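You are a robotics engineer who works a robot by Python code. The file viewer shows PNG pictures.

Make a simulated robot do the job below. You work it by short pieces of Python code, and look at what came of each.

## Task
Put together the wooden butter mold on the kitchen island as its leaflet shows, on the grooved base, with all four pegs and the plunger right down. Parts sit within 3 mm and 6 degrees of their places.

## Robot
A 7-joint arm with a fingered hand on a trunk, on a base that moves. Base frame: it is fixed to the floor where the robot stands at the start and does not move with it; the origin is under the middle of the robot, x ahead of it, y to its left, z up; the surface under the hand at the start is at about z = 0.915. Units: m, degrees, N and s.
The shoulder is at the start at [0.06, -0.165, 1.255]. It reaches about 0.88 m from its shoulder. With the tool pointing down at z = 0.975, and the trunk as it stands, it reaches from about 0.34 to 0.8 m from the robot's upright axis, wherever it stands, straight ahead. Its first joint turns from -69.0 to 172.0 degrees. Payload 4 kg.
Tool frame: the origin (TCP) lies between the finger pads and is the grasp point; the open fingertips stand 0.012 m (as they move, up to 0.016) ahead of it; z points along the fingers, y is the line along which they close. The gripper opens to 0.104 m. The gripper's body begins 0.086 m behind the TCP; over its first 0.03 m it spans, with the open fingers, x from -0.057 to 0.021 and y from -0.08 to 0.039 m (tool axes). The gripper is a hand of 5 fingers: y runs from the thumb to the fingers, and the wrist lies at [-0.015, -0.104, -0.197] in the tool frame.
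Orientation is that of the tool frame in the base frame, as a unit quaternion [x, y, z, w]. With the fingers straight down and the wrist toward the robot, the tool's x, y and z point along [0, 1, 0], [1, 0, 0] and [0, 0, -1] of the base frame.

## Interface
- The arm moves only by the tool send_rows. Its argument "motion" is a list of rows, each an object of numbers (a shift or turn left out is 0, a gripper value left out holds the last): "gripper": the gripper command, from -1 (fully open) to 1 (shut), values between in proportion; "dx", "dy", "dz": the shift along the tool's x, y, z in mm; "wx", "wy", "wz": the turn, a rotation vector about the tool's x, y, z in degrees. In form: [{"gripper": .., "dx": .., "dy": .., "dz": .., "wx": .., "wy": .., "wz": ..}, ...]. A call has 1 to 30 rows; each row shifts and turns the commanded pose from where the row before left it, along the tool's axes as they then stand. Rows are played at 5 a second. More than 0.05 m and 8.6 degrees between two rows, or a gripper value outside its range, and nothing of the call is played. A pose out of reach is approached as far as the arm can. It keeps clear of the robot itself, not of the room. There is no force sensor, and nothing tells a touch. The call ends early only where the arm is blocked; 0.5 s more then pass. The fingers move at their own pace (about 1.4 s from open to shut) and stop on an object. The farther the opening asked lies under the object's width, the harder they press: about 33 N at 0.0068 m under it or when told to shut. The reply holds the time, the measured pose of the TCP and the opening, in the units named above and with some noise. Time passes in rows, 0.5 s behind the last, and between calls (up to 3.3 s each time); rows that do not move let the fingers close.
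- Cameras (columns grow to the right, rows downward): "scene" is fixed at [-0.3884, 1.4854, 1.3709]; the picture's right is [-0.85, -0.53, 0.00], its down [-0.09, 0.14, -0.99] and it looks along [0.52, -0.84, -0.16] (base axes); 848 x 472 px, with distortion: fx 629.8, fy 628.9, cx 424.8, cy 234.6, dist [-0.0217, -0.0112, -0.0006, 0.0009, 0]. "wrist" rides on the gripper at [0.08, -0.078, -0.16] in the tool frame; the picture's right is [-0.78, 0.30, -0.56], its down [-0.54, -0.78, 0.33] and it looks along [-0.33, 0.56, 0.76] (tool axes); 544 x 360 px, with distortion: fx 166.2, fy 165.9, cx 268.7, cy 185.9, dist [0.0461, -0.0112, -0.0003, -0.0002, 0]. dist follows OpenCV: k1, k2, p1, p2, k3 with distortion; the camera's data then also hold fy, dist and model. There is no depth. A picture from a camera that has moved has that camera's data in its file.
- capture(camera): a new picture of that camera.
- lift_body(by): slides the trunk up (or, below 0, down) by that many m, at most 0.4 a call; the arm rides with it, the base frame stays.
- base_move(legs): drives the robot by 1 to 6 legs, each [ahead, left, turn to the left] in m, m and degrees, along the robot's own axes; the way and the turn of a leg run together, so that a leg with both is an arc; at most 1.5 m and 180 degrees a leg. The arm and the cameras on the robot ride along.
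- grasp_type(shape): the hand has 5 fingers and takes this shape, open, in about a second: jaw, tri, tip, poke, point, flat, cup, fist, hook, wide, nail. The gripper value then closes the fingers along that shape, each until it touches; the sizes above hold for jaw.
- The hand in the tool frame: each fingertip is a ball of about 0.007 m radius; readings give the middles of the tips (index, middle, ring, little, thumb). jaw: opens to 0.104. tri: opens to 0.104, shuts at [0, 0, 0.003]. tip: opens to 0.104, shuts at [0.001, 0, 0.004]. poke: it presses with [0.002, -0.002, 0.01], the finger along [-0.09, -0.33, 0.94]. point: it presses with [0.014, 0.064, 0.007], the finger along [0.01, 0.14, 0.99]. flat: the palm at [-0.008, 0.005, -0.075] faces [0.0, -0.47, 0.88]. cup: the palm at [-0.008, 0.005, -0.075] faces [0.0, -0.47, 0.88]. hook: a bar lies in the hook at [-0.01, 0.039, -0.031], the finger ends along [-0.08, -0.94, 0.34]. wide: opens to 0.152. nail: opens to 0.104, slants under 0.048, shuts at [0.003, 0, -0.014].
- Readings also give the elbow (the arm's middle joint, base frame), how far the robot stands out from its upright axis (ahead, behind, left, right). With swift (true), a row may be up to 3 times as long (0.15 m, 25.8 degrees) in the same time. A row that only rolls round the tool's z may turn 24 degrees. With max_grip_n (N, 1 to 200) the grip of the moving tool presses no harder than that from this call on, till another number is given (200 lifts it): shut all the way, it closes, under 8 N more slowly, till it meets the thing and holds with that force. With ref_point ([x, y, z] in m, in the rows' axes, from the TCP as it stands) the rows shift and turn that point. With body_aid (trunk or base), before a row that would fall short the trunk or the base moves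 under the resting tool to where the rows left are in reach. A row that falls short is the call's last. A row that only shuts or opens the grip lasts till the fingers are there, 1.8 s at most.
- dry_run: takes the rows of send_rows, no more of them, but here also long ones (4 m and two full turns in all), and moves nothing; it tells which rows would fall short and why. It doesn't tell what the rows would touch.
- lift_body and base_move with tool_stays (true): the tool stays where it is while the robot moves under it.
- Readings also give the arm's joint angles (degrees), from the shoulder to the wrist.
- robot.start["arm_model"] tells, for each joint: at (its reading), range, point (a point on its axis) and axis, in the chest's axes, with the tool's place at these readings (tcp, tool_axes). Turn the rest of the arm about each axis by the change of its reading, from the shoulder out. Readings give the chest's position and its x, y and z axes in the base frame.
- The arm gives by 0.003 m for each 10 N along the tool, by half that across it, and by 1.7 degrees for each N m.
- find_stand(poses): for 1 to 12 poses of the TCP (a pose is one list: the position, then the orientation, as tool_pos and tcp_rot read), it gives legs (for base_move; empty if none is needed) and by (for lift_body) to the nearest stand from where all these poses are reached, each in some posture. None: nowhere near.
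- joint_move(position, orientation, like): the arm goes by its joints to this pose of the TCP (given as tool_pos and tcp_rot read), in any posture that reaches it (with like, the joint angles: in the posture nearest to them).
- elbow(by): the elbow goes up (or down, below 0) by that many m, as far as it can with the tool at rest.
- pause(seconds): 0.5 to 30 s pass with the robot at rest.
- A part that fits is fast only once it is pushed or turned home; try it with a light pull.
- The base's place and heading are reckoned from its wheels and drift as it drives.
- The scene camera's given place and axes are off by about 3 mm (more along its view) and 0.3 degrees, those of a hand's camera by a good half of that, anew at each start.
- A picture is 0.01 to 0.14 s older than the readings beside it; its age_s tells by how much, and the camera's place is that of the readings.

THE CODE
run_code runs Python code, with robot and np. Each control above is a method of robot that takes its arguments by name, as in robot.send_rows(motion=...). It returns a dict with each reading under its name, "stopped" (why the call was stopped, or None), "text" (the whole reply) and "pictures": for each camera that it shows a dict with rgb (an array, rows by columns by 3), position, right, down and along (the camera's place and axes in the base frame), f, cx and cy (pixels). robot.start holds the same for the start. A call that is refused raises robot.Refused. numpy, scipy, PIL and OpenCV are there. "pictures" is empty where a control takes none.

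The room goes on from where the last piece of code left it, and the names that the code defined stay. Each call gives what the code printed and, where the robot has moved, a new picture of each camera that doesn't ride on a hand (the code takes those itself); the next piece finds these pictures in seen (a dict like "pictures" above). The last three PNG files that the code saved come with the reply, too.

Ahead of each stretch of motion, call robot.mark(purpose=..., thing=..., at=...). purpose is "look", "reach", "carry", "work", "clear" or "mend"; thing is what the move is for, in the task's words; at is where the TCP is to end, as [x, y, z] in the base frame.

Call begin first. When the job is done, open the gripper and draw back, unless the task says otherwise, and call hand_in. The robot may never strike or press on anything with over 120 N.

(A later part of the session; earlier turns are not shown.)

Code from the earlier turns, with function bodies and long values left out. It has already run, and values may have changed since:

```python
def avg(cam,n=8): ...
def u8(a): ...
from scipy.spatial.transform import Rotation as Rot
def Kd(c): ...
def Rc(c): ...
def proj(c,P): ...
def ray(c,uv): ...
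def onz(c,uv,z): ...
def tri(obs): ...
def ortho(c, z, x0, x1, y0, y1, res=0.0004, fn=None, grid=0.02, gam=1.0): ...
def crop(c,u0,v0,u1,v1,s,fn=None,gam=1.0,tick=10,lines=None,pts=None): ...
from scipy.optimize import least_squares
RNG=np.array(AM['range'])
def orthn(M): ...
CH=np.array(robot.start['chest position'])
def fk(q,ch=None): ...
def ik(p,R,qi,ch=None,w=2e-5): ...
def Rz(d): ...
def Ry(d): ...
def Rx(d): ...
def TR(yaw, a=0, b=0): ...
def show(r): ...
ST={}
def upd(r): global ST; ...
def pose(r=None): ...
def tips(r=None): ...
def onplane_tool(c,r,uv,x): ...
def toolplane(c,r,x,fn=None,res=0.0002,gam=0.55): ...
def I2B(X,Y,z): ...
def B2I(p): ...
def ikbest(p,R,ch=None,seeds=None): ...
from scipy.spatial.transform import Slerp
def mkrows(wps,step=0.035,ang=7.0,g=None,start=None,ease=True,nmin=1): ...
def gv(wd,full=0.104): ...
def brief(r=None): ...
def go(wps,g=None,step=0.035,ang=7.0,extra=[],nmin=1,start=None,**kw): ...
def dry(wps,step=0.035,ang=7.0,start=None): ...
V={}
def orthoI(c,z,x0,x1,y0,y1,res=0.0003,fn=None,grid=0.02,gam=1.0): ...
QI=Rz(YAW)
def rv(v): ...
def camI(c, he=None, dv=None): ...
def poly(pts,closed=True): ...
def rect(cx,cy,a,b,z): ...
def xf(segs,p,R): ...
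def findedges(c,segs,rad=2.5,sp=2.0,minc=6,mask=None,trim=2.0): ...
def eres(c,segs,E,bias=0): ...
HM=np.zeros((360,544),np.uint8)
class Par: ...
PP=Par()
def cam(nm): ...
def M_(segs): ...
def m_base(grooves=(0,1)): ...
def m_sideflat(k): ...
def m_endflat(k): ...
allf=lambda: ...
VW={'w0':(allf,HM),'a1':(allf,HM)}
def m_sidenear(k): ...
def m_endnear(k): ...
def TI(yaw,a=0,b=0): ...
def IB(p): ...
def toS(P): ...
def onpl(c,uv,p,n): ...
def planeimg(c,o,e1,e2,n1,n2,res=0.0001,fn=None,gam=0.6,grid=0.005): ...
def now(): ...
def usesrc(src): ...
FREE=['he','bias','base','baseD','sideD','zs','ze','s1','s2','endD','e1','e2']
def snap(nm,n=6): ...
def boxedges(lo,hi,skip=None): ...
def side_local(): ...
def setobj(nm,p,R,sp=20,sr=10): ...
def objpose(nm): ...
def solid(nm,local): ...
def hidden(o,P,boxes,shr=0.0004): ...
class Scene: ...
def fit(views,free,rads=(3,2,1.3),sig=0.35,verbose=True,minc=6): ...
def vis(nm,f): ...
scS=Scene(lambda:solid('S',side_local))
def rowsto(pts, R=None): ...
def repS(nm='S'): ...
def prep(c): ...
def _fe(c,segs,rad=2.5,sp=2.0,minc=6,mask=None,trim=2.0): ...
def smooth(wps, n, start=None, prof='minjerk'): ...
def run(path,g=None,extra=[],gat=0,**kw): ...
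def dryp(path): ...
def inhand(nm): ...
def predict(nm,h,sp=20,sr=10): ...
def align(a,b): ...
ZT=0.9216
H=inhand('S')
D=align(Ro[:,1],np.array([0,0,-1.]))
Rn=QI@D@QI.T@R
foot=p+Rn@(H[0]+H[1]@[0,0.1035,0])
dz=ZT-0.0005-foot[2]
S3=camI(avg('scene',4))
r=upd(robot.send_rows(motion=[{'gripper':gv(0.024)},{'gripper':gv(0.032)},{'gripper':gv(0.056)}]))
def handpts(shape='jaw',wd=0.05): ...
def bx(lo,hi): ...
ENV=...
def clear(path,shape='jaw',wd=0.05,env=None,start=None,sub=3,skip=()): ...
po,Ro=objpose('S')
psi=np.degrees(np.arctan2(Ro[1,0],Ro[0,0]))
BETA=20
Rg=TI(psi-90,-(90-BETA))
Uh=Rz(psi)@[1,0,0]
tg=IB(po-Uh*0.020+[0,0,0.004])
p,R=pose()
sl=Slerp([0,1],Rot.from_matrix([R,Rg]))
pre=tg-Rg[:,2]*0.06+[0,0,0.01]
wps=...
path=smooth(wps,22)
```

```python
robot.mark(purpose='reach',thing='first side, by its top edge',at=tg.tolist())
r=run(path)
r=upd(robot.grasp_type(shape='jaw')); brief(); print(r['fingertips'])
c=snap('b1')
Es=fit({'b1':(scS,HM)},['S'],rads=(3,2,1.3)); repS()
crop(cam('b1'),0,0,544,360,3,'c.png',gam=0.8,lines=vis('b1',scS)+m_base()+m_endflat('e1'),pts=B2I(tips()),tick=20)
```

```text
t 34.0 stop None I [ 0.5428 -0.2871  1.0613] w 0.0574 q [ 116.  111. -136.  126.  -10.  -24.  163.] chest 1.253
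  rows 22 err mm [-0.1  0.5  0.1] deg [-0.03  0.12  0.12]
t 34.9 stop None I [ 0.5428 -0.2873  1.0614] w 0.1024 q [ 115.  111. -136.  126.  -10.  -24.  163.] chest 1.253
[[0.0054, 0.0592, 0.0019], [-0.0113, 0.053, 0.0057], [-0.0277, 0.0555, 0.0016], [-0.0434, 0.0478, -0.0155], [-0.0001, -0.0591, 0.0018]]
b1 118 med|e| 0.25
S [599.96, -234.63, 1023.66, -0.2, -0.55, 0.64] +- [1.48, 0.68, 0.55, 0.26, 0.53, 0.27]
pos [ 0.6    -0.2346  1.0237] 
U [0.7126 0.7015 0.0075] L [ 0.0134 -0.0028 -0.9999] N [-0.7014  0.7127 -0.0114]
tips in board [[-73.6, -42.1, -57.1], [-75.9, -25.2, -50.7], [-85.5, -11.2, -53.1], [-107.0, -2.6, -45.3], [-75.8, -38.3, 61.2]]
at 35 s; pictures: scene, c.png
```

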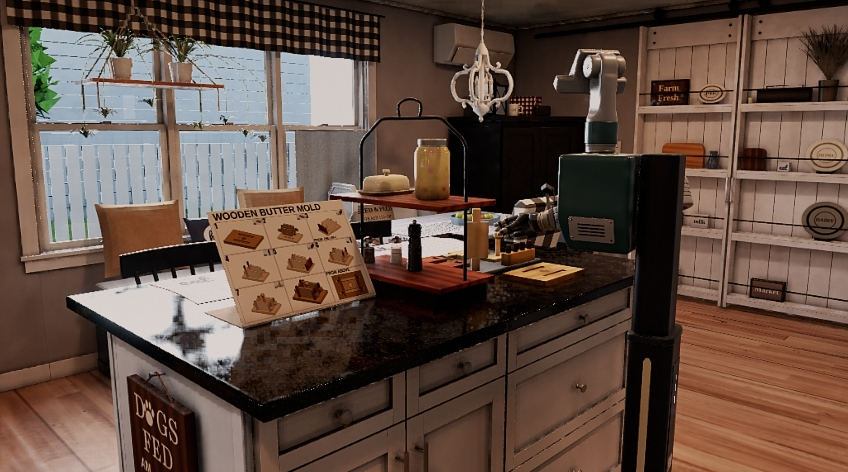

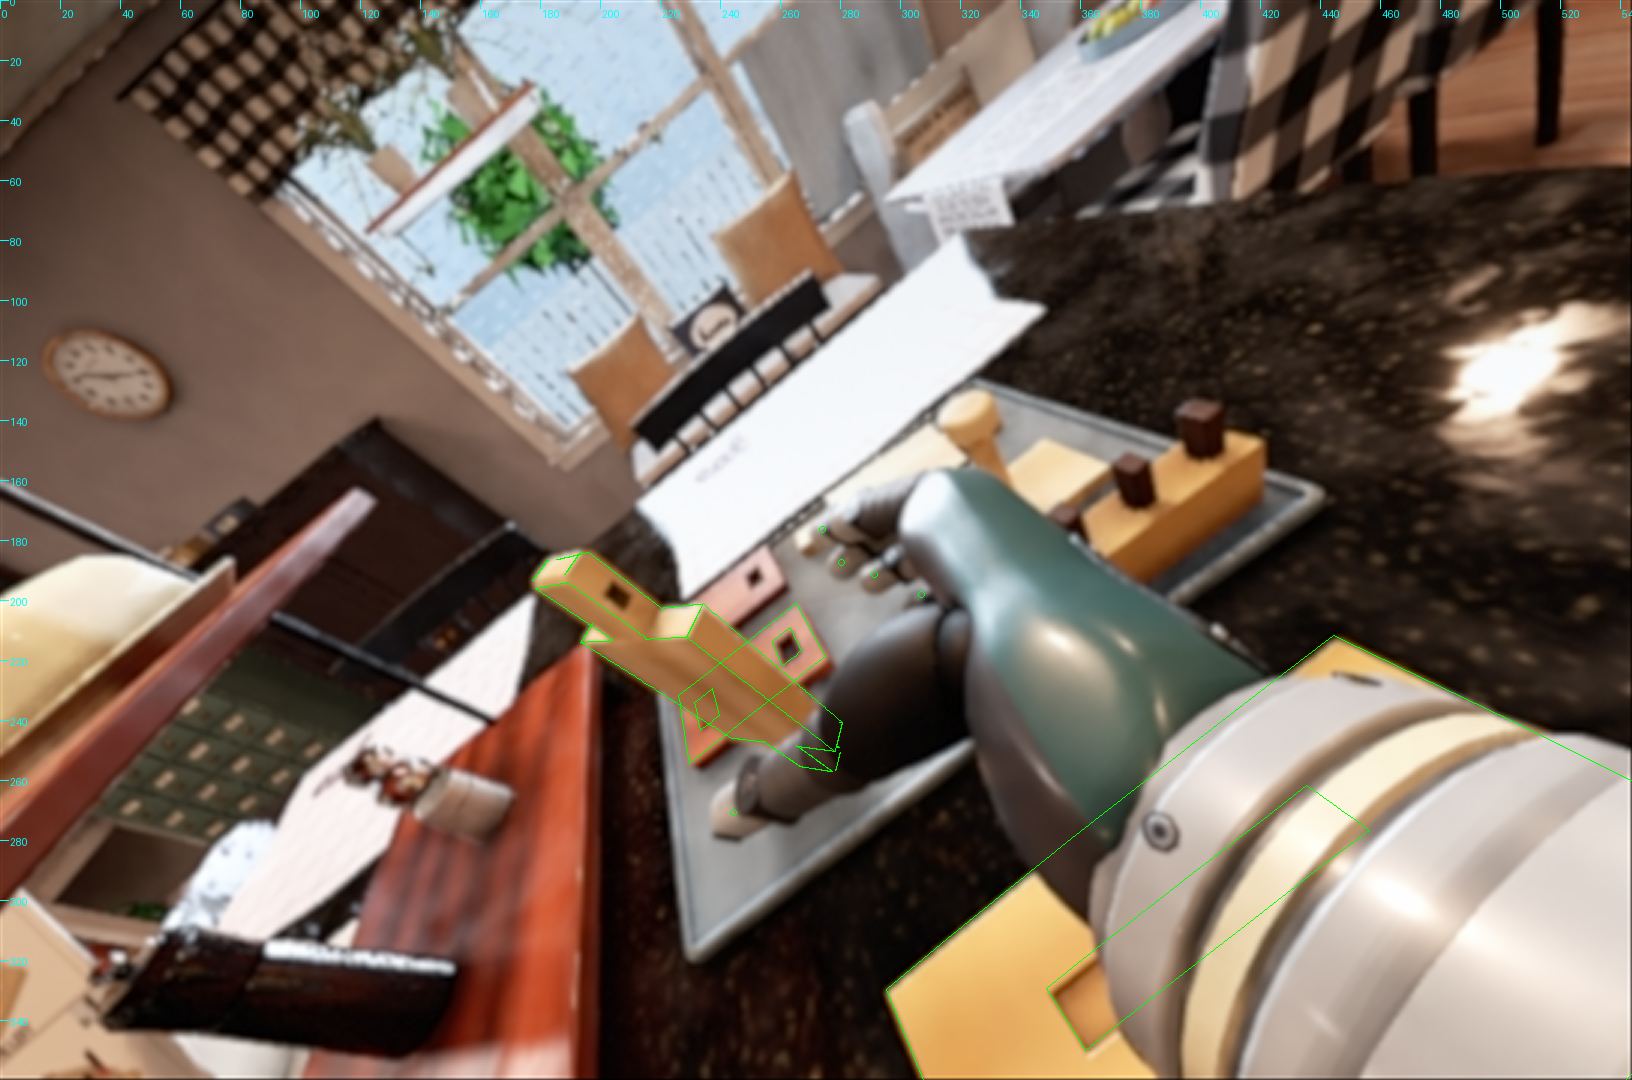

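```python
print(ST['elbow'])
def sc_all(objs=(),flat=('e1','e2'),base=True,grooves=(0,1),s2=False):
    def f():
        e=[];b=[]
        if base: e+=m_base(grooves)
        for k in flat: e+=m_endflat(k)
        if s2: e+=m_sideflat('s2')
        for nm,loc in objs:
            e1,b1=solid(nm,loc); e+=e1; b+=b1
        return e,b
    return Scene(f)
sA=sc_all([('S',side_local)])
VW['a11']=(sA,HM); VW['b1']=(sA,HM)
setobj('S',np.array([0.5974,-0.2341,1.0262]),Rz(psi)@Rx(-90),5,0.1); PP.sig['S'][5]=3
Es=fit(VW,FREE+['S','sideT']+['dv_'+k for k in VW],rads=(2,1.3),verbose=2); repS()
crop(cam('b1'),160,160,310,290,9,'c.png',gam=0.8,lines=vis('b1',sA),pts=B2I(tips()),tick=20)
```

```text
[-0.0342, -0.4871, 1.1937]
w0 363 med|e| 0.12
a1 495 med|e| 0.07
a2 462 med|e| 0.08
a3 308 med|e| 0.1
a11 295 med|e| 0.13
b1 210 med|e| 0.09
he [0.97, -0.76, -1.3, 0.08, -0.12, 0.07] +- [0.35, 0.56, 0.45, 0.04, 0.05, 0.06]
bias [-0.02] +- [0.05]
base [401.86, -338.91, 932.93, -0.3] +- [0.58, 0.38, 0.42, 0.07]
baseD [158.89, 238.36, 17.73, 121.56, 79.83] +- [0.28, 0.43, 0.12, 0.32, 0.16]
sideD [79.3, 119.16, 25.62, 41.34, -0.09] +- [0.2, 0.31, 0.09, 0.11, 0.09]
zs [936.51] +- [0.42]
ze [934.85] +- [0.43]
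s1 [602.78, -242.6, -2.61] +- [0.58, 0.36, 0.08]
s2 [776.06, -410.31, -10.58] +- [1.07, 0.77, 0.58]
endD [69.16, 126.18, 28.81, 18.45, 79.66, -0.1] +- [0.25, 0.32, 0.25, 0.13, 0.23, 0.14]
e1 [690.76, -213.34, -2.44] +- [0.66, 0.36, 0.14]
e2 [798.41, -216.66, -2.53] +- [0.81, 0.41, 0.25]
S [598.7, -234.53, 1024.4, -0.01, 0.01, 0.09] +- [0.73, 0.31, 0.46, 0.07, 0.08, 0.17]
sideT [15.07, 15.7] +- [0.22, 0.2]
dv_w0 [-0.1, -0.27, 0.01, -0.03, -0.02, -0.09] +- [0.25, 0.25, 0.27, 0.05, 0.04, 0.04]
dv_a1 [0.14, 0.33, -0.06, 0.02, 0.02, -0.04] +- [0.17, 0.19, 0.2, 0.05, 0.04, 0.04]
dv_a2 [-0.37, 0.29, 0.08, 0.01, 0.03, 0.01] +- [0.18, 0.19, 0.19, 0.04, 0.04, 0.04]
dv_a3 [-0.02, -0.08, -0.14, 0.03, 0.01, 0.05] +- [0.19, 0.19, 0.21, 0.04, 0.04, 0.04]
dv_a11 [0.44, -0.11, 0.14, -0.01, -0.03, 0.02] +- [0.28, 0.35, 0.3, 0.05, 0.05, 0.05]
dv_b1 [0.2, -0.37, 0.03, -0.02, -0.02, 0.04] +- [0.29, 0.35, 0.37, 0.05, 0.05, 0.05]
pos [ 0.5987 -0.2345  1.0244] 
U [ 0.7129  0.7012 -0.0001] L [-0.0001 -0.0001 -1.    ] N [-0.7012  0.7129  0.    ]
tips in board [[-73.1, -41.4, -57.6], [-75.3, -24.5, -51.4], [-84.7, -10.4, -53.9], [-106.2, -1.6, -46.3], [-75.3, -36.2, 60.7]]
at 35 s; pictures: c.png
```

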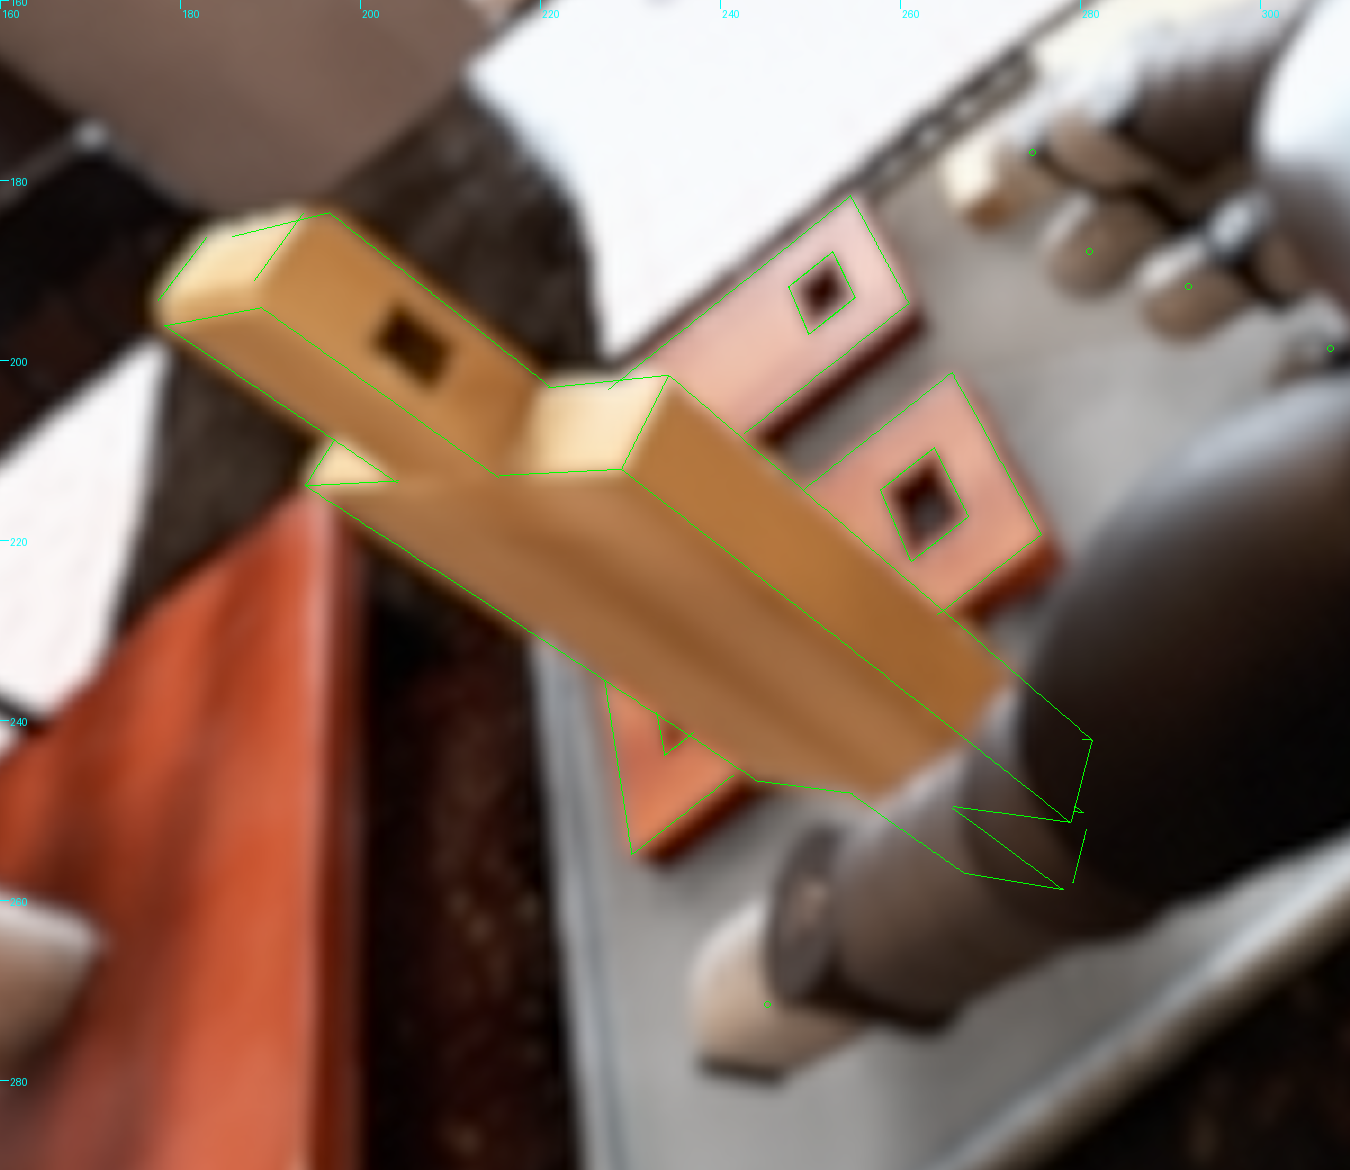

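```python
PP.add('sideT',[15.7,15.3],[0.3,0.3])
po,Ro=objpose('S'); psi=np.degrees(np.arctan2(Ro[1,0],Ro[0,0])); Uh=Rz(psi)@[1,0,0]
Rg=TI(psi-90,-(90-BETA)); tg=IB(po-Uh*0.020+[0,0,0.004])
ENV['S']=solid('S',side_local)[1]
path=smooth([(tg-Rg[:,2]*0.025,Rg),(tg,Rg)],6); clear(path,'jaw',0.04)
r=run(path,g=gv(0.04)); print(r['fingertips']); repS()
c=snap('b2'); PP.sig['S'][:]=[3,3,1,0.1,0.1,2]
Es=fit({'b2':(sA,HM)},['S','dv_b2'],rads=(2,1.3)); repS()
crop(cam('b2'),160,130,310,290,8,'c.png',gam=0.8,lines=vis('b2',sA),pts=B2I(tips()),tick=20)
```

```text
rack 42@3; pegs 30@2; S 8@5[0.0, -0.027, -0.022]
t 36.0 stop None I [ 0.5604 -0.2738  1.0442] w 0.0512 q [ 123.  106. -147.  123.  -18.  -28.  171.] chest 1.2536
  rows 6 err mm [-24.1 -25.3  15.8] deg [-0.07 -0.01 -0.05]
[[0.0054, 0.0316, 0.0045], [-0.0112, 0.0277, 0.0045], [-0.0275, 0.0287, -0.0006], [-0.0427, 0.0309, -0.0124], [-0.0001, -0.0362, 0.0032]]
pos [ 0.5987 -0.2345  1.0244] 
U [ 0.7129  0.7012 -0.0001] L [-0.0001 -0.0001 -1.    ] N [-0.7012  0.7129  0.    ]
tips in board [[-48.8, -23.4, -32.7], [-54.5, -7.8, -28.8], [-64.9, 5.8, -29.9], [-81.2, 16.0, -32.1], [-51.9, -18.6, 35.1]]
b2 190 med|e| 0.17
S [598.95, -234.33, 1024.9, -0.06, -0.03, 0.04] +- [0.84, 0.42, 0.42, 0.08, 0.1, 0.24]
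pos [ 0.5989 -0.2343  1.0249] 
U [ 0.7134  0.7007 -0.0003] L [ 0.0005 -0.001  -1.    ] N [-0.7007  0.7134 -0.0011]
tips in board [[-49.1, -22.8, -32.8], [-54.8, -7.2, -28.9], [-65.2, 6.3, -29.9], [-81.5, 16.6, -32.1], [-52.2, -18.1, 35.0]]
at 36 s; pictures: scene, c.png
```

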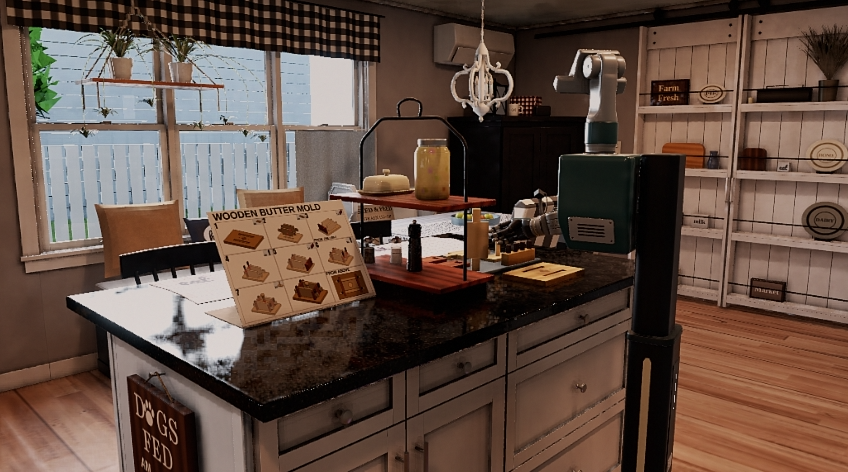

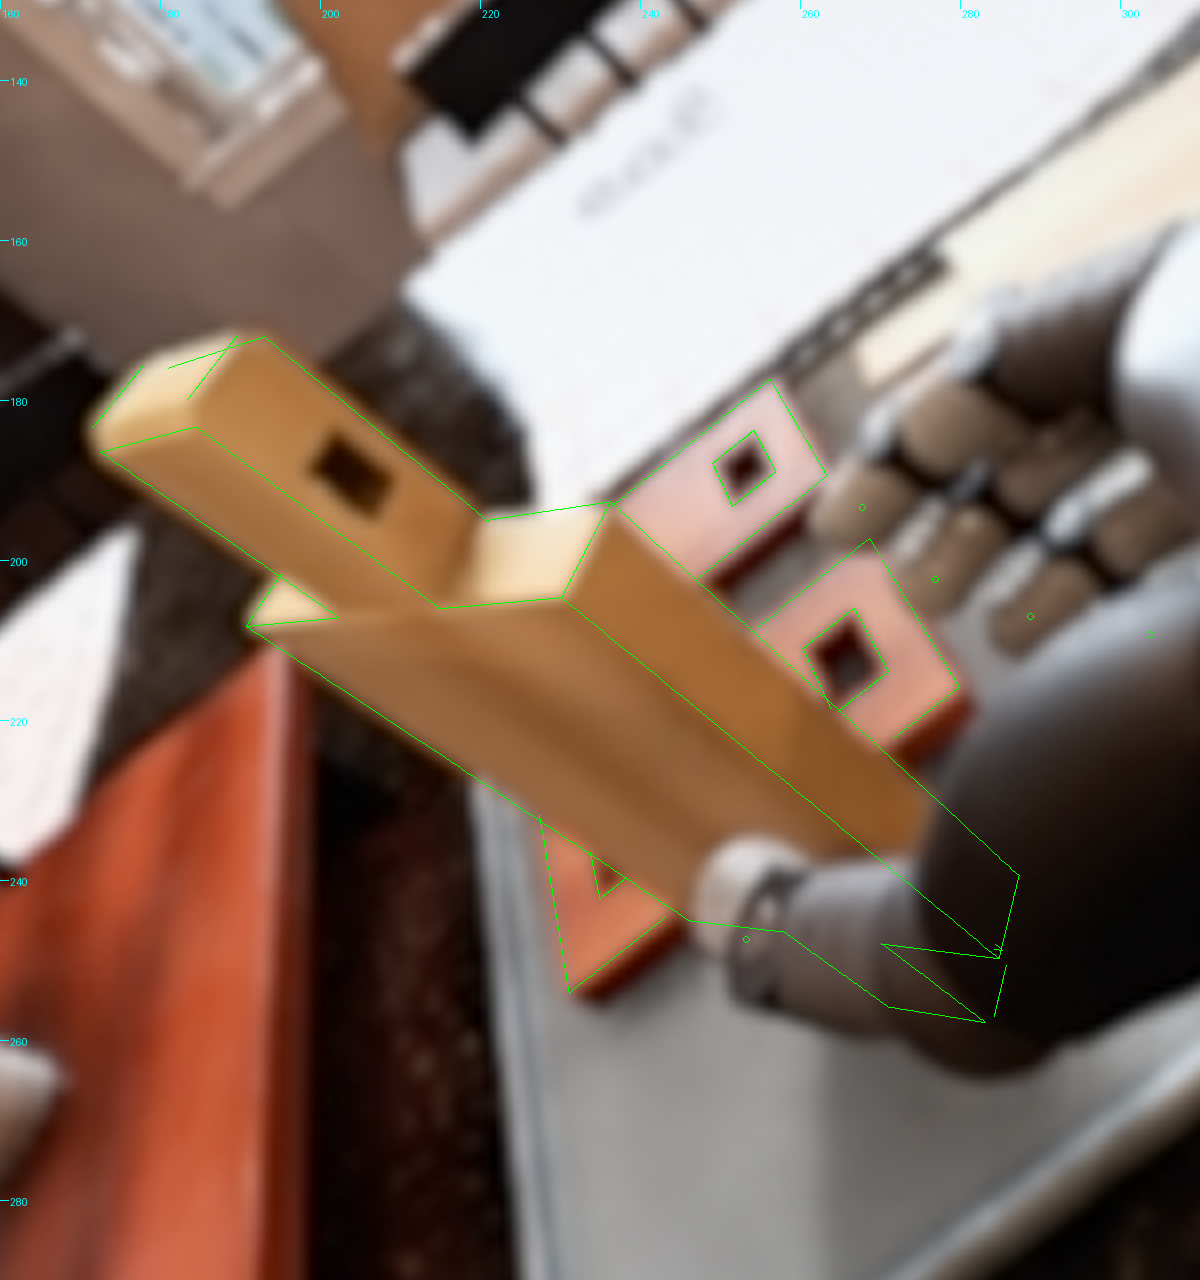

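```python
print(ST['text'])
def selfmotion(p,R,qi,ch):
    out=[]
    for sgn in (1,-1):
        q=np.array(qi,float)
        for k in range(12):
            tgt=qi[2]+sgn*k*10
            def f(q):
                a,B,_=fk(q,ch); return np.r_[a-p,0.2*Rot.from_matrix(B@R.T).as_rotvec(),0.01*(q[2]-tgt)]
            r=least_squares(f,q); q=r.x
            if r.cost<1e-6 and (k or sgn==1): out.append((q.copy(),fk(q,ch)[2][3]))
    out.sort(key=lambda a:a[0][2])
    for q,e in out:
        m=np.minimum(q-RNG[:,0],RNG[:,1]-q).min()
        if m>-25: print(q.round(0),B2I(e).round(2),round(m))
qc=np.array(ST['joint angles'])
for dz in [0,0.1]:
    print(dz); selfmotion(tg,Rg,qc,CH+[0,0,dz])
print(robot.dry_run(motion=rowsto([(tg,Rg)]))['text'])
```

```text
time_s: 36.0
tool_pos: [0.5024, -0.3696, 1.0442]
tcp_rot: [0.783, 0.241, 0.548, -0.168]
gripper_width: 0.0512
shape: jaw
fingertips: [[0.0054, 0.0316, 0.0045], [-0.0112, 0.0277, 0.0045], [-0.0275, 0.0287, -0.0006], [-0.0427, 0.0309, -0.0124], [-0.0001, -0.0362, 0.0032]]
joint angles: [122.7, 106.0, -146.9, 123.0, -17.5, -27.8, 171.2]
elbow: [-0.002, -0.4946, 1.1927]
out of reach, approached as far as the arm can: row 3 (row 3: joint 3, 7 at its end (1 is at the shoulder); short by 0.005 m and 0.0 degrees)
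joints allow a turn about the tool's z of: [160.0, 0.0]
trunk travel left (down, up): [-0.75, 0.16]
robot x, y, heading: [0.0013, -0.0025, 0.0]
stands out: [0.536, 0.24, 0.24, 0.572]
chest position: [0.001, -0.0056, 1.2536]
chest axes: [[1.0, 0.0001, -0.0007], [-0.0001, 1.0, 0.0039], [0.0007, -0.0039, 1.0]]
0
[ 134.   92. -167.  119.  -30.  -36.  193.] [ 0.16 -0.48  1.24] -21
[ 123.   91. -157.  119.  -31.  -37.  195.] [ 0.16 -0.48  1.24] -23
[ 113.   91. -147.  119.  -31.  -37.  195.] [ 0.16 -0.48  1.24] -23
[ 103.   91. -137.  119.  -31.  -37.  196.] [ 0.16 -0.48  1.24] -24
[  93.   91. -127.  119.  -31.  -37.  196.] [ 0.16 -0.48  1.24] -24
[  83.   90. -117.  119.  -31.  -37.  196.] [ 0.16 -0.48  1.25] -24
[  73.   90. -107.  119.  -31.  -37.  196.] [ 0.16 -0.48  1.25] -24
[ 63.  90. -97. 119. -31. -37. 196.] [ 0.16 -0.48  1.25] -24
[ 52.  90. -87. 119. -31. -37. 196.] [ 0.16 -0.48  1.25] -24
[ 42.  90. -77. 119. -31. -37. 196.] [ 0.16 -0.48  1.25] -24
[ 32.  90. -67. 119. -31. -38. 197.] [ 0.16 -0.48  1.25] -25
[ 22.  91. -57. 119. -32. -38. 197.] [ 0.16 -0.48  1.25] -25
[ 12.  91. -47. 119. -32. -38. 197.] [ 0.17 -0.48  1.25] -25
0.1
would fall short: row 1 (row 1: joint 3, 7 at its end (1 is at the shoulder); short by 0.037 m and 0.0 degrees; another posture of the arm reaches the last pose; with body_aid the robot looks for a place from which the rows are in reach)
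fingertips at the last pose, as now bent (base frame): [[0.552, -0.369, 1.033], [0.546, -0.372, 1.018], [0.538, -0.377, 1.004], [0.526, -0.388, 0.993], [0.516, -0.322, 1.028]]
at 36 s; pictures: scene
```

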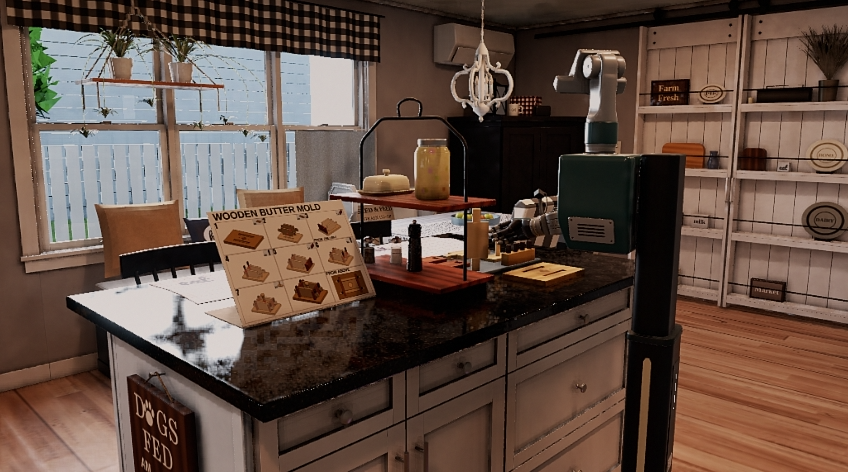

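```python
WR=np.array([-0.015,-0.104,-0.197])
def swivel(q,ch):
    _,_,pts=fk(q,ch); s=pts[1]; w=pts[5]; e=pts[3]; n=(w-s)/np.linalg.norm(w-s)
    up=np.array([0,0,1.]); up=up-n*(n@up); up/=np.linalg.norm(up); rt=np.cross(n,up)
    return np.degrees(np.arctan2((e-s)@rt,(e-s)@up))
def solve_sw(p,R,sw,qi,ch):
    def f(q):
        a,B,_=fk(q,ch); return np.r_[a-p,0.2*Rot.from_matrix(B@R.T).as_rotvec(),0.002*(swivel(q,ch)-sw)]
    r=least_squares(f,qi); return r.x,r.cost
def wrap(a): return (np.asarray(a)+180)%360-180
def branches(q):
    out=[]
    for s in (0,1):
        for w in (0,1):
            k=np.array(q,float)
            if s: k[0]+=180; k[1]=180-k[1]; k[2]+=180
            if w: k[4]+=180; k[5]=-k[5]; k[6]+=180
            k=wrap(k); out.append((k,np.minimum(k-RNG[:,0],RNG[:,1]-k).min()))
    return out
def table(p,R,ch,qi,sws=range(20,141,15)):
    q=np.array(qi,float)
    for sw in sws:
        q,cst=solve_sw(p,R,sw,q,ch)
        if cst>1e-6: print(sw,'none'); q=np.array(qi,float); continue
        print(sw,B2I(fk(q,ch)[2][3]).round(2),' | '.join('%s m%d'%(k.round().astype(int).tolist(),m) for k,m in branches(q) if m>-12))
print('now',swivel(qc,CH))
for dz in [0,0.1]:
    print(dz); table(tg,Rg,CH+[0,0,dz],qc)
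```

```text
now 83.93635599695781
0
20 [ 0.31 -0.38  1.39] [-48, 131, -15, 119, -38, -64, -118] m16 | [-48, 131, -15, 119, 142, 64, 62] m16
35 [ 0.26 -0.43  1.36] [-43, 118, -10, 119, -39, -55, -130] m22 | [-43, 118, -10, 119, 141, 55, 50] m22
50 [ 0.22 -0.46  1.32] [-38, 106, -7, 119, -38, -47, -143] m24 | [-38, 106, -7, 119, 142, 47, 37] m21
65 [ 0.17 -0.48  1.26] [-28, 93, -8, 119, -33, -39, -159] m13 | [-28, 93, -8, 119, 147, 39, 21] m17
80 [ 0.14 -0.48  1.2 ] [-34, 81, 6, 119, -24, -33, -179] m-6 | [-34, 81, 6, 119, 156, 33, 1] m8
95 [ 0.11 -0.47  1.14] [-28, 68, 8, 119, -10, -29, 157] m15 | [-28, 68, 8, 119, 170, 29, -23] m-6
110 [ 0.08 -0.44  1.08] [-24, 56, 12, 119, 8, -29, 129] m24 | [-24, 56, 12, 119, -172, 29, -51] m-8
125 [ 0.07 -0.4   1.02] [-19, 44, 17, 119, 23, -32, 103] m24 | [-19, 44, 17, 119, -157, 32, -77] m6
140 [ 0.08 -0.34  0.97] [167, 148, -158, 119, 32, -38, 83] m-11 | [167, 148, -158, 119, -148, 38, -97] m-11 | [-13, 32, 22, 119, 32, -38, 83] m24 | [-13, 32, 22, 119, -148, 38, -97] m16
0.1
20 [ 0.34 -0.38  1.39] [-75, 126, 3, 107, -41, -69, -119] m-8 | [-75, 126, 3, 107, 139, 69, 61] m-8
35 [ 0.29 -0.43  1.37] 
50 [ 0.24 -0.46  1.33] [85, 76, -139, 107, -48, -51, -139] m7 | [85, 76, -139, 107, 132, 51, 41] m7
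65 [ 0.19 -0.47  1.29] [32, 80, -77, 107, -49, -42, -151] m21 | [32, 80, -77, 107, 131, 42, 29] m32
80 [ 0.15 -0.47  1.24] [-8, 72, -29, 107, -46, -33, -165] m7 | [-8, 72, -29, 107, 134, 33, 15] m30 | [172, 108, 151, 107, -46, -33, -165] m-3 | [172, 108, 151, 107, 134, 33, 15] m-3
95 [ 0.11 -0.45  1.19] [-18, 61, -11, 107, -38, -24, 176] m-4 | [-18, 61, -11, 107, 142, 24, -4] m21
110 [ 0.08 -0.42  1.14] [-20, 50, 0, 107, -18, -18, 146] m26 | [-20, 50, 0, 107, 162, 18, -34] m1
125 [ 0.06 -0.37  1.1 ] [-19, 38, 9, 107, 12, -18, 105] m37 | [-19, 38, 9, 107, -168, 18, -75] m-3
140 [ 0.06 -0.32  1.06] [-16, 27, 17, 107, 35, -23, 72] m37 | [-16, 27, 17, 107, -145, 23, -108] m18
at 36 s; pictures: none, as the robot has not moved
```

```python
def ikloc(p,R,qi,ch):
    mid=RNG.mean(1); half=(RNG[:,1]-RNG[:,0])/2
    def f(q):
        a,B,pts=fk(q,ch); m=np.minimum(q-RNG[:,0],RNG[:,1]-q)
        return np.r_[a-p,0.2*Rot.from_matrix(B@R.T).as_rotvec(),2e-5*np.maximum(0,25-m),2e-6*(q-qi)]
    r=least_squares(f,np.clip(qi,RNG[:,0]+.01,RNG[:,1]-.01),bounds=(RNG[:,0],RNG[:,1]),max_nfev=100)
    q=r.x; return q,np.linalg.norm(r.fun[:6]),np.minimum(q-RNG[:,0],RNG[:,1]-q).min()
for dz in [-0.1,-0.05,0,0.05,0.1]:
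    for be in [10,20,30,40,50]:
        R_=TI(psi-90,-(90-be)); q,e,m=ikloc(tg,R_,qc,CH+[0,0,dz]); print(dz,be,q.round(0),round(e,4),round(m),B2I(fk(q,CH+[0,0,dz])[2][3]).round(2))
for be in [30,35,40]:
    print(be,robot.dry_run(motion=rowsto(smooth([(tg,TI(psi-90,-(90-be)))],5)))['text'].split('fingertips')[0])
```

```text
-0.1 10 [ 133.  105. -147.  125.  -11.  -29.  172.] 0.0016 0 [ 0.1  -0.49  1.09]
-0.1 20 [ 115.  100. -127.  126.    7.  -33.  157.] 0.0 15 [ 0.12 -0.49  1.13]
-0.1 30 [ 116.   98. -122.  127.   27.  -41.  136.] 0.0 17 [ 0.13 -0.49  1.13]
-0.1 40 [ 121.   95. -122.  126.   40.  -51.  123.] 0.0 18 [ 0.15 -0.49  1.14]
-0.1 50 [ 125.   90. -122.  124.   48.  -61.  115.] 0.0 20 [ 0.17 -0.48  1.16]
-0.05 10 [ 128.  104. -147.  123.  -12.  -26.  172.] 0.0234 0 [ 0.1  -0.49  1.15]
-0.05 20 [ 122.   98. -143.  123.  -11.  -33.  172.] 0.0 0 [ 0.13 -0.49  1.17]
-0.05 30 [ 106.   96. -123.  125.   11.  -37.  151.] 0.0 19 [ 0.14 -0.49  1.19]
-0.05 40 [ 111.   93. -122.  125.   28.  -45.  133.] 0.0 19 [ 0.15 -0.49  1.2 ]
-0.05 50 [ 115.   89. -122.  124.   39.  -55.  122.] 0.0 20 [ 0.17 -0.48  1.21]
0 10 [ 124.  103. -147.  121.  -12.  -25.  172.] 0.0466 0 [ 0.11 -0.49  1.21]
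0 20 [ 121.   97. -147.  121.  -11.  -31.  172.] 0.0211 0 [ 0.13 -0.49  1.23]
0 30 [  96.   92. -124.  121.   -7.  -36.  169.] 0.0 3 [ 0.16 -0.48  1.25]
0 40 [ 101.   90. -122.  122.   14.  -42.  146.] 0.0 22 [ 0.17 -0.48  1.25]
0 50 [ 105.   87. -122.  122.   29.  -50.  132.] 0.0 22 [ 0.18 -0.48  1.25]
0.05 10 [ 119.   99. -147.  118.  -10.  -24.  172.] 0.0709 0 [ 0.12 -0.49  1.27]
0.05 20 [ 116.   94. -147.  118.  -10.  -30.  172.] 0.045 0 [ 0.15 -0.49  1.29]
0.05 30 [-21.  71.  -3. 117.  -4. -33. 148.] 0.0 24 [ 0.13 -0.47  1.19]
0.05 40 [ 69.  87. -99. 118.   1. -40. 158.] 0.0 14 [ 0.18 -0.48  1.29]
0.05 50 [  96.   84. -123.  119.   18.  -47.  142.] 0.0 24 [ 0.2  -0.47  1.3 ]
0.1 10 [ 114.   95. -147.  116.   -8.  -24.  172.] 0.0958 0 [ 0.14 -0.49  1.33]
0.1 20 [-20.  50.  -0. 107. -19. -19. 148.] 0.0 24 [ 0.08 -0.42  1.14]
0.1 30 [-17.  64.  -9. 111. -11. -30. 148.] 0.0 24 [ 0.12 -0.46  1.2 ]
0.1 40 [  6.  78. -37. 113.  -4. -39. 152.] 0.0 20 [ 0.17 -0.47  1.28]
0.1 50 [  77.   81. -111.  114.    8.  -45.  151.] 0.0 21 [ 0.22 -0.47  1.33]
30 every row is in reach

35 every row is in reach

40 every row is in reach
at 36 s; pictures: scene
```

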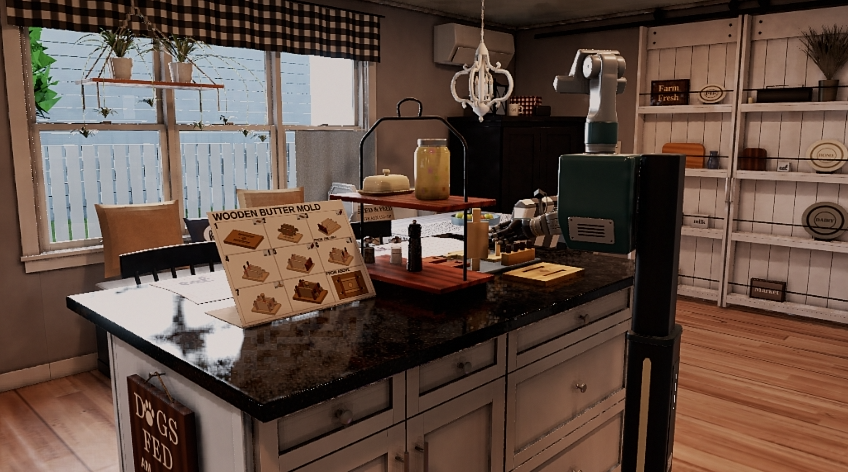

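```python
BETA=33
Rg=TI(psi-90,-(90-BETA)); tg=IB(po-Uh*0.0185+[0,0,0.004])
path=smooth([(tg,Rg)],5); clear(path,'jaw',0.04); dryp(path)
r=run(path); print(r['fingertips'])
c=snap('b3')
Es=fit({'b3':(sA,HM)},['S','dv_b3'],rads=(2,1.3)); repS()
crop(cam('b3'),160,130,310,290,8,'c.png',gam=0.8,lines=vis('b3',sA),pts=B2I(tips()),tick=20)
```

```text
rack 45@0; pegs 29@0; S 7@4[0.0, -0.026, -0.03]
every row is in reach

t 37.7 stop None I [ 0.5853 -0.2468  1.0273] w 0.0404 q [ 116.   91. -142.  122.   -0.  -39.  161.] chest 1.258
  rows 5 err mm [-0.2  0.7 -1.1] deg [-0.06  0.09 -0.06]
[[0.0057, 0.0274, 0.0035], [-0.0115, 0.0271, 0.0041], [-0.0273, 0.0276, 0.0004], [-0.0427, 0.0309, -0.0124], [-0.0003, -0.0283, 0.0027]]
b3 195 med|e| 0.21
S [598.98, -234.7, 1024.95, -0.07, -0.03, 0.34] +- [0.52, 0.29, 0.35, 0.08, 0.09, 0.22]
pos [ 0.599  -0.2347  1.0249] 
U [ 0.7099  0.7043 -0.0006] L [ 0.0005 -0.0013 -1.    ] N [-0.7043  0.7099 -0.0012]
tips in board [[-12.4, -5.2, -26.4], [-21.3, 9.6, -26.0], [-33.0, 20.8, -26.4], [-52.1, 26.7, -29.6], [-16.0, -0.7, 29.3]]
at 38 s; pictures: scene, c.png
```

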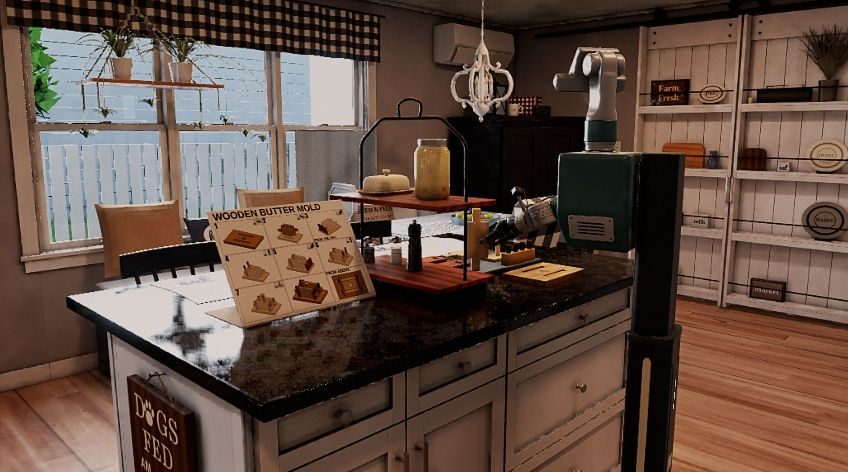

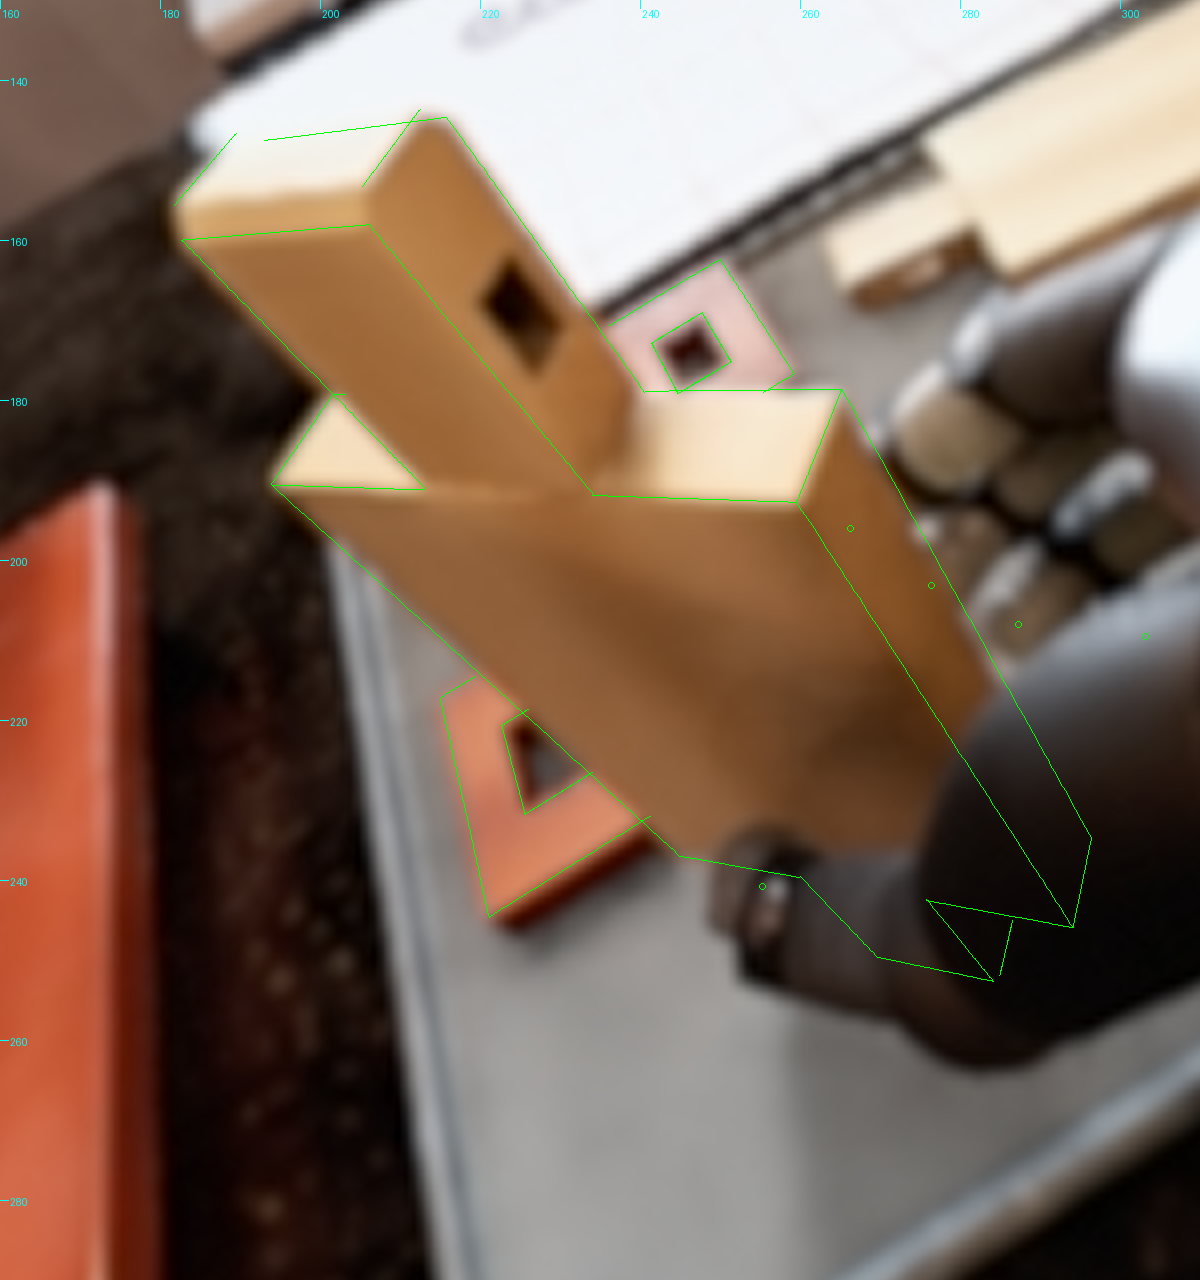

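```python
r=upd(robot.send_rows(motion=[{'gripper':1,'dy':1.0},{},{}],max_grip_n=20)); brief(); print(r['fingertips'])
c=snap('b4'); setobj('S',*objpose('S'),5,5)
Es=fit({'b4':(scS,HM)},['S'],rads=(4,2,1.3)); repS()
crop(cam('b4'),160,130,310,290,8,'c.png',gam=0.8,lines=vis('b4',scS),pts=B2I(tips()),tick=20)
```

```text
t 39.7 stop None I [ 0.5877 -0.2476  1.0283] w 0.0089 q [ 116.   91. -142.  122.    0.  -38.  161.] chest 1.258
[[0.0059, 0.0124, 0.0034], [-0.0103, 0.0114, 0.0022], [-0.0266, 0.0092, -0.0004], [-0.0433, 0.007, -0.0119], [0.0011, -0.0142, 0.0035]]
b4 90 med|e| 0.48
S [602.86, -235.86, 1024.71, 0.33, -1.23, 3.86] +- [0.85, 0.36, 0.46, 0.22, 0.42, 0.36]
pos [ 0.6029 -0.2359  1.0247] 
U [0.6607 0.7504 0.0183] L [ 0.0218  0.0052 -0.9997] N [-0.7503  0.661  -0.0129]
tips in board [[-13.5, -6.8, -9.3], [-23.5, 5.9, -7.4], [-34.6, 17.9, -4.3], [-53.3, 25.2, -0.6], [-14.2, -3.1, 17.5]]
at 40 s; pictures: scene, c.png
```

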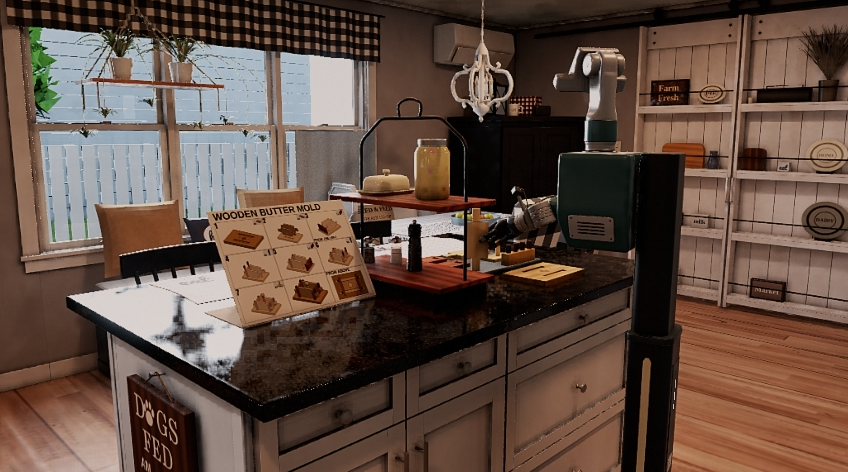

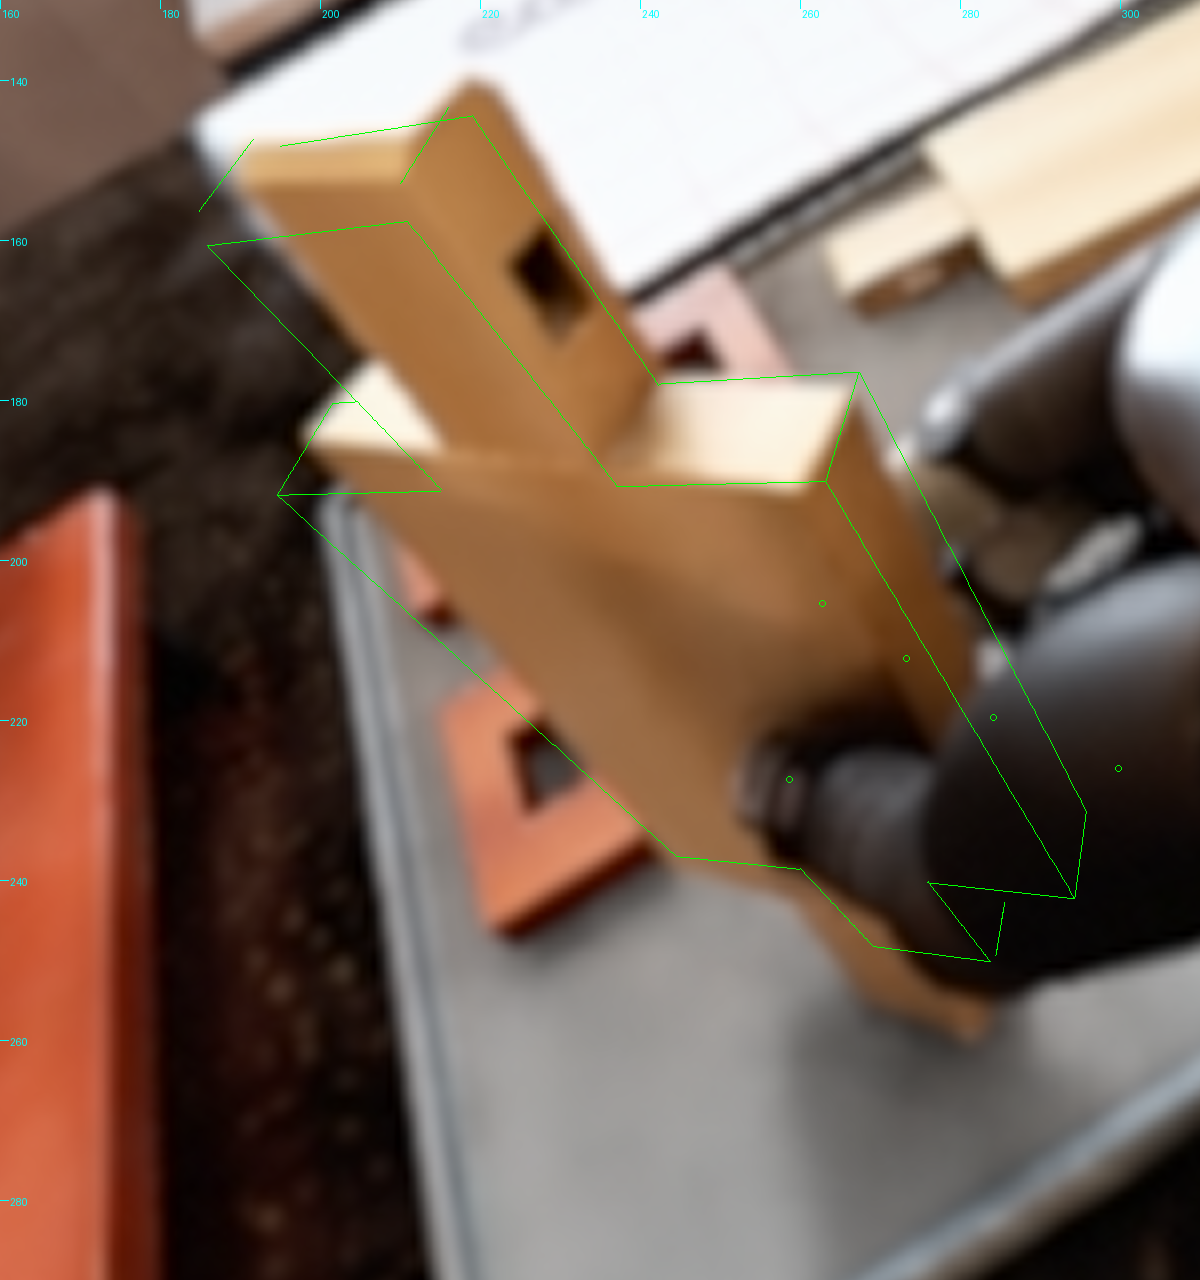

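```python
def pnp(view,nm,pairs,prior=None):
    c=cam(view); p0,R0=objpose(nm)
    Pl=np.array([a for a,b in pairs],float)/1000; U=np.array([b for a,b in pairs],float)
    def f(x): return np.r_[(proj(c,Pl@(rv(x[3:])@R0).T+p0+x[:3]/1000)-U).ravel(),x[:3]/10,x[3:]/20]
    r=least_squares(f,np.zeros(6)); x=r.x; print('pnp',x.round(1),np.abs(r.fun[:-6]).max().round(2))
    setobj(nm,p0+x[:3]/1000,rv(x[3:])@R0,5,5)
def score(view,sc):
    segs=sc(); c=cam(view); prep(V[view]); c=cam(view); E=_fe(c,segs,rad=1.3,mask=HM)
    if not len(E): return 0
    A=np.array([s[0] for s in segs]); B=np.array([s[1] for s in segs]); i=E[:,0].astype(int)
    E=E[~hidden(c['position'],A[i]+E[:,1:2]*(B[i]-A[i]),sc.boxes)]
    e=eres(c,segs,E); return np.exp(-(e/0.4)**2).sum()
def multifit(view,nm,sc,about,n=10,sr=(4,4,4),mask=HM,seed=0):
    p0,R0=objpose(nm); rg=np.random.default_rng(seed); best=None
    for k in range(n):
        D=R0@rv(rg.normal(size=3)*sr*(k>0))@R0.T
        setobj(nm,about+D@(p0-about),D@R0,4,8)
        try: fit({view:(sc,mask)},[nm],rads=(5,3,1.5),verbose=0)
        except Exception as ex: continue
        s=score(view,sc)
        if best is None or s>best[0]: best=(s,objpose(nm))
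    setobj(nm,*best[1],4,8); fit({view:(sc,mask)},[nm],rads=(1.3,)); print('score',best[0])
pnp('b4','S',[((39.6,-59.6,7.8),(197.5,185)),((-39.6,-59.6,7.8),(260.5,191)),((-39.6,-59.6,-7.8),(266.5,177.5)),((12.8,-101,7.6),(190,153)),((-12.8,-101,7.6),(211,153)),((39.6,59.6,7.8),(245,239)),((12.8,101,7.6),(269,256))])
fit({'b4':(scS,HM)},['S'],rads=(3,2,1.3)); repS()
crop(cam('b4'),160,130,310,290,8,'c.png',gam=0.8,lines=vis('b4',scS),pts=B2I(tips()),tick=20)
```

```text
pnp [-3.   1.1  0.3  2.7  5.3 -7.8] 1.06
b4 114 med|e| 0.23
S [600.43, -234.84, 1025.59, 0.09, -0.72, -0.73] +- [0.74, 0.22, 0.4, 0.13, 0.34, 0.29]
pos [ 0.6004 -0.2348  1.0256] 
U [ 0.7655  0.6434 -0.0038] L [-0.0541  0.0584 -0.9968] N [-0.6411  0.7633  0.0796]
tips in board [[-10.9, -6.8, -13.0], [-20.8, 6.1, -13.8], [-32.0, 18.5, -13.4], [-50.8, 26.3, -13.3], [-15.5, -0.6, 12.9]]
at 40 s; pictures: c.png
```

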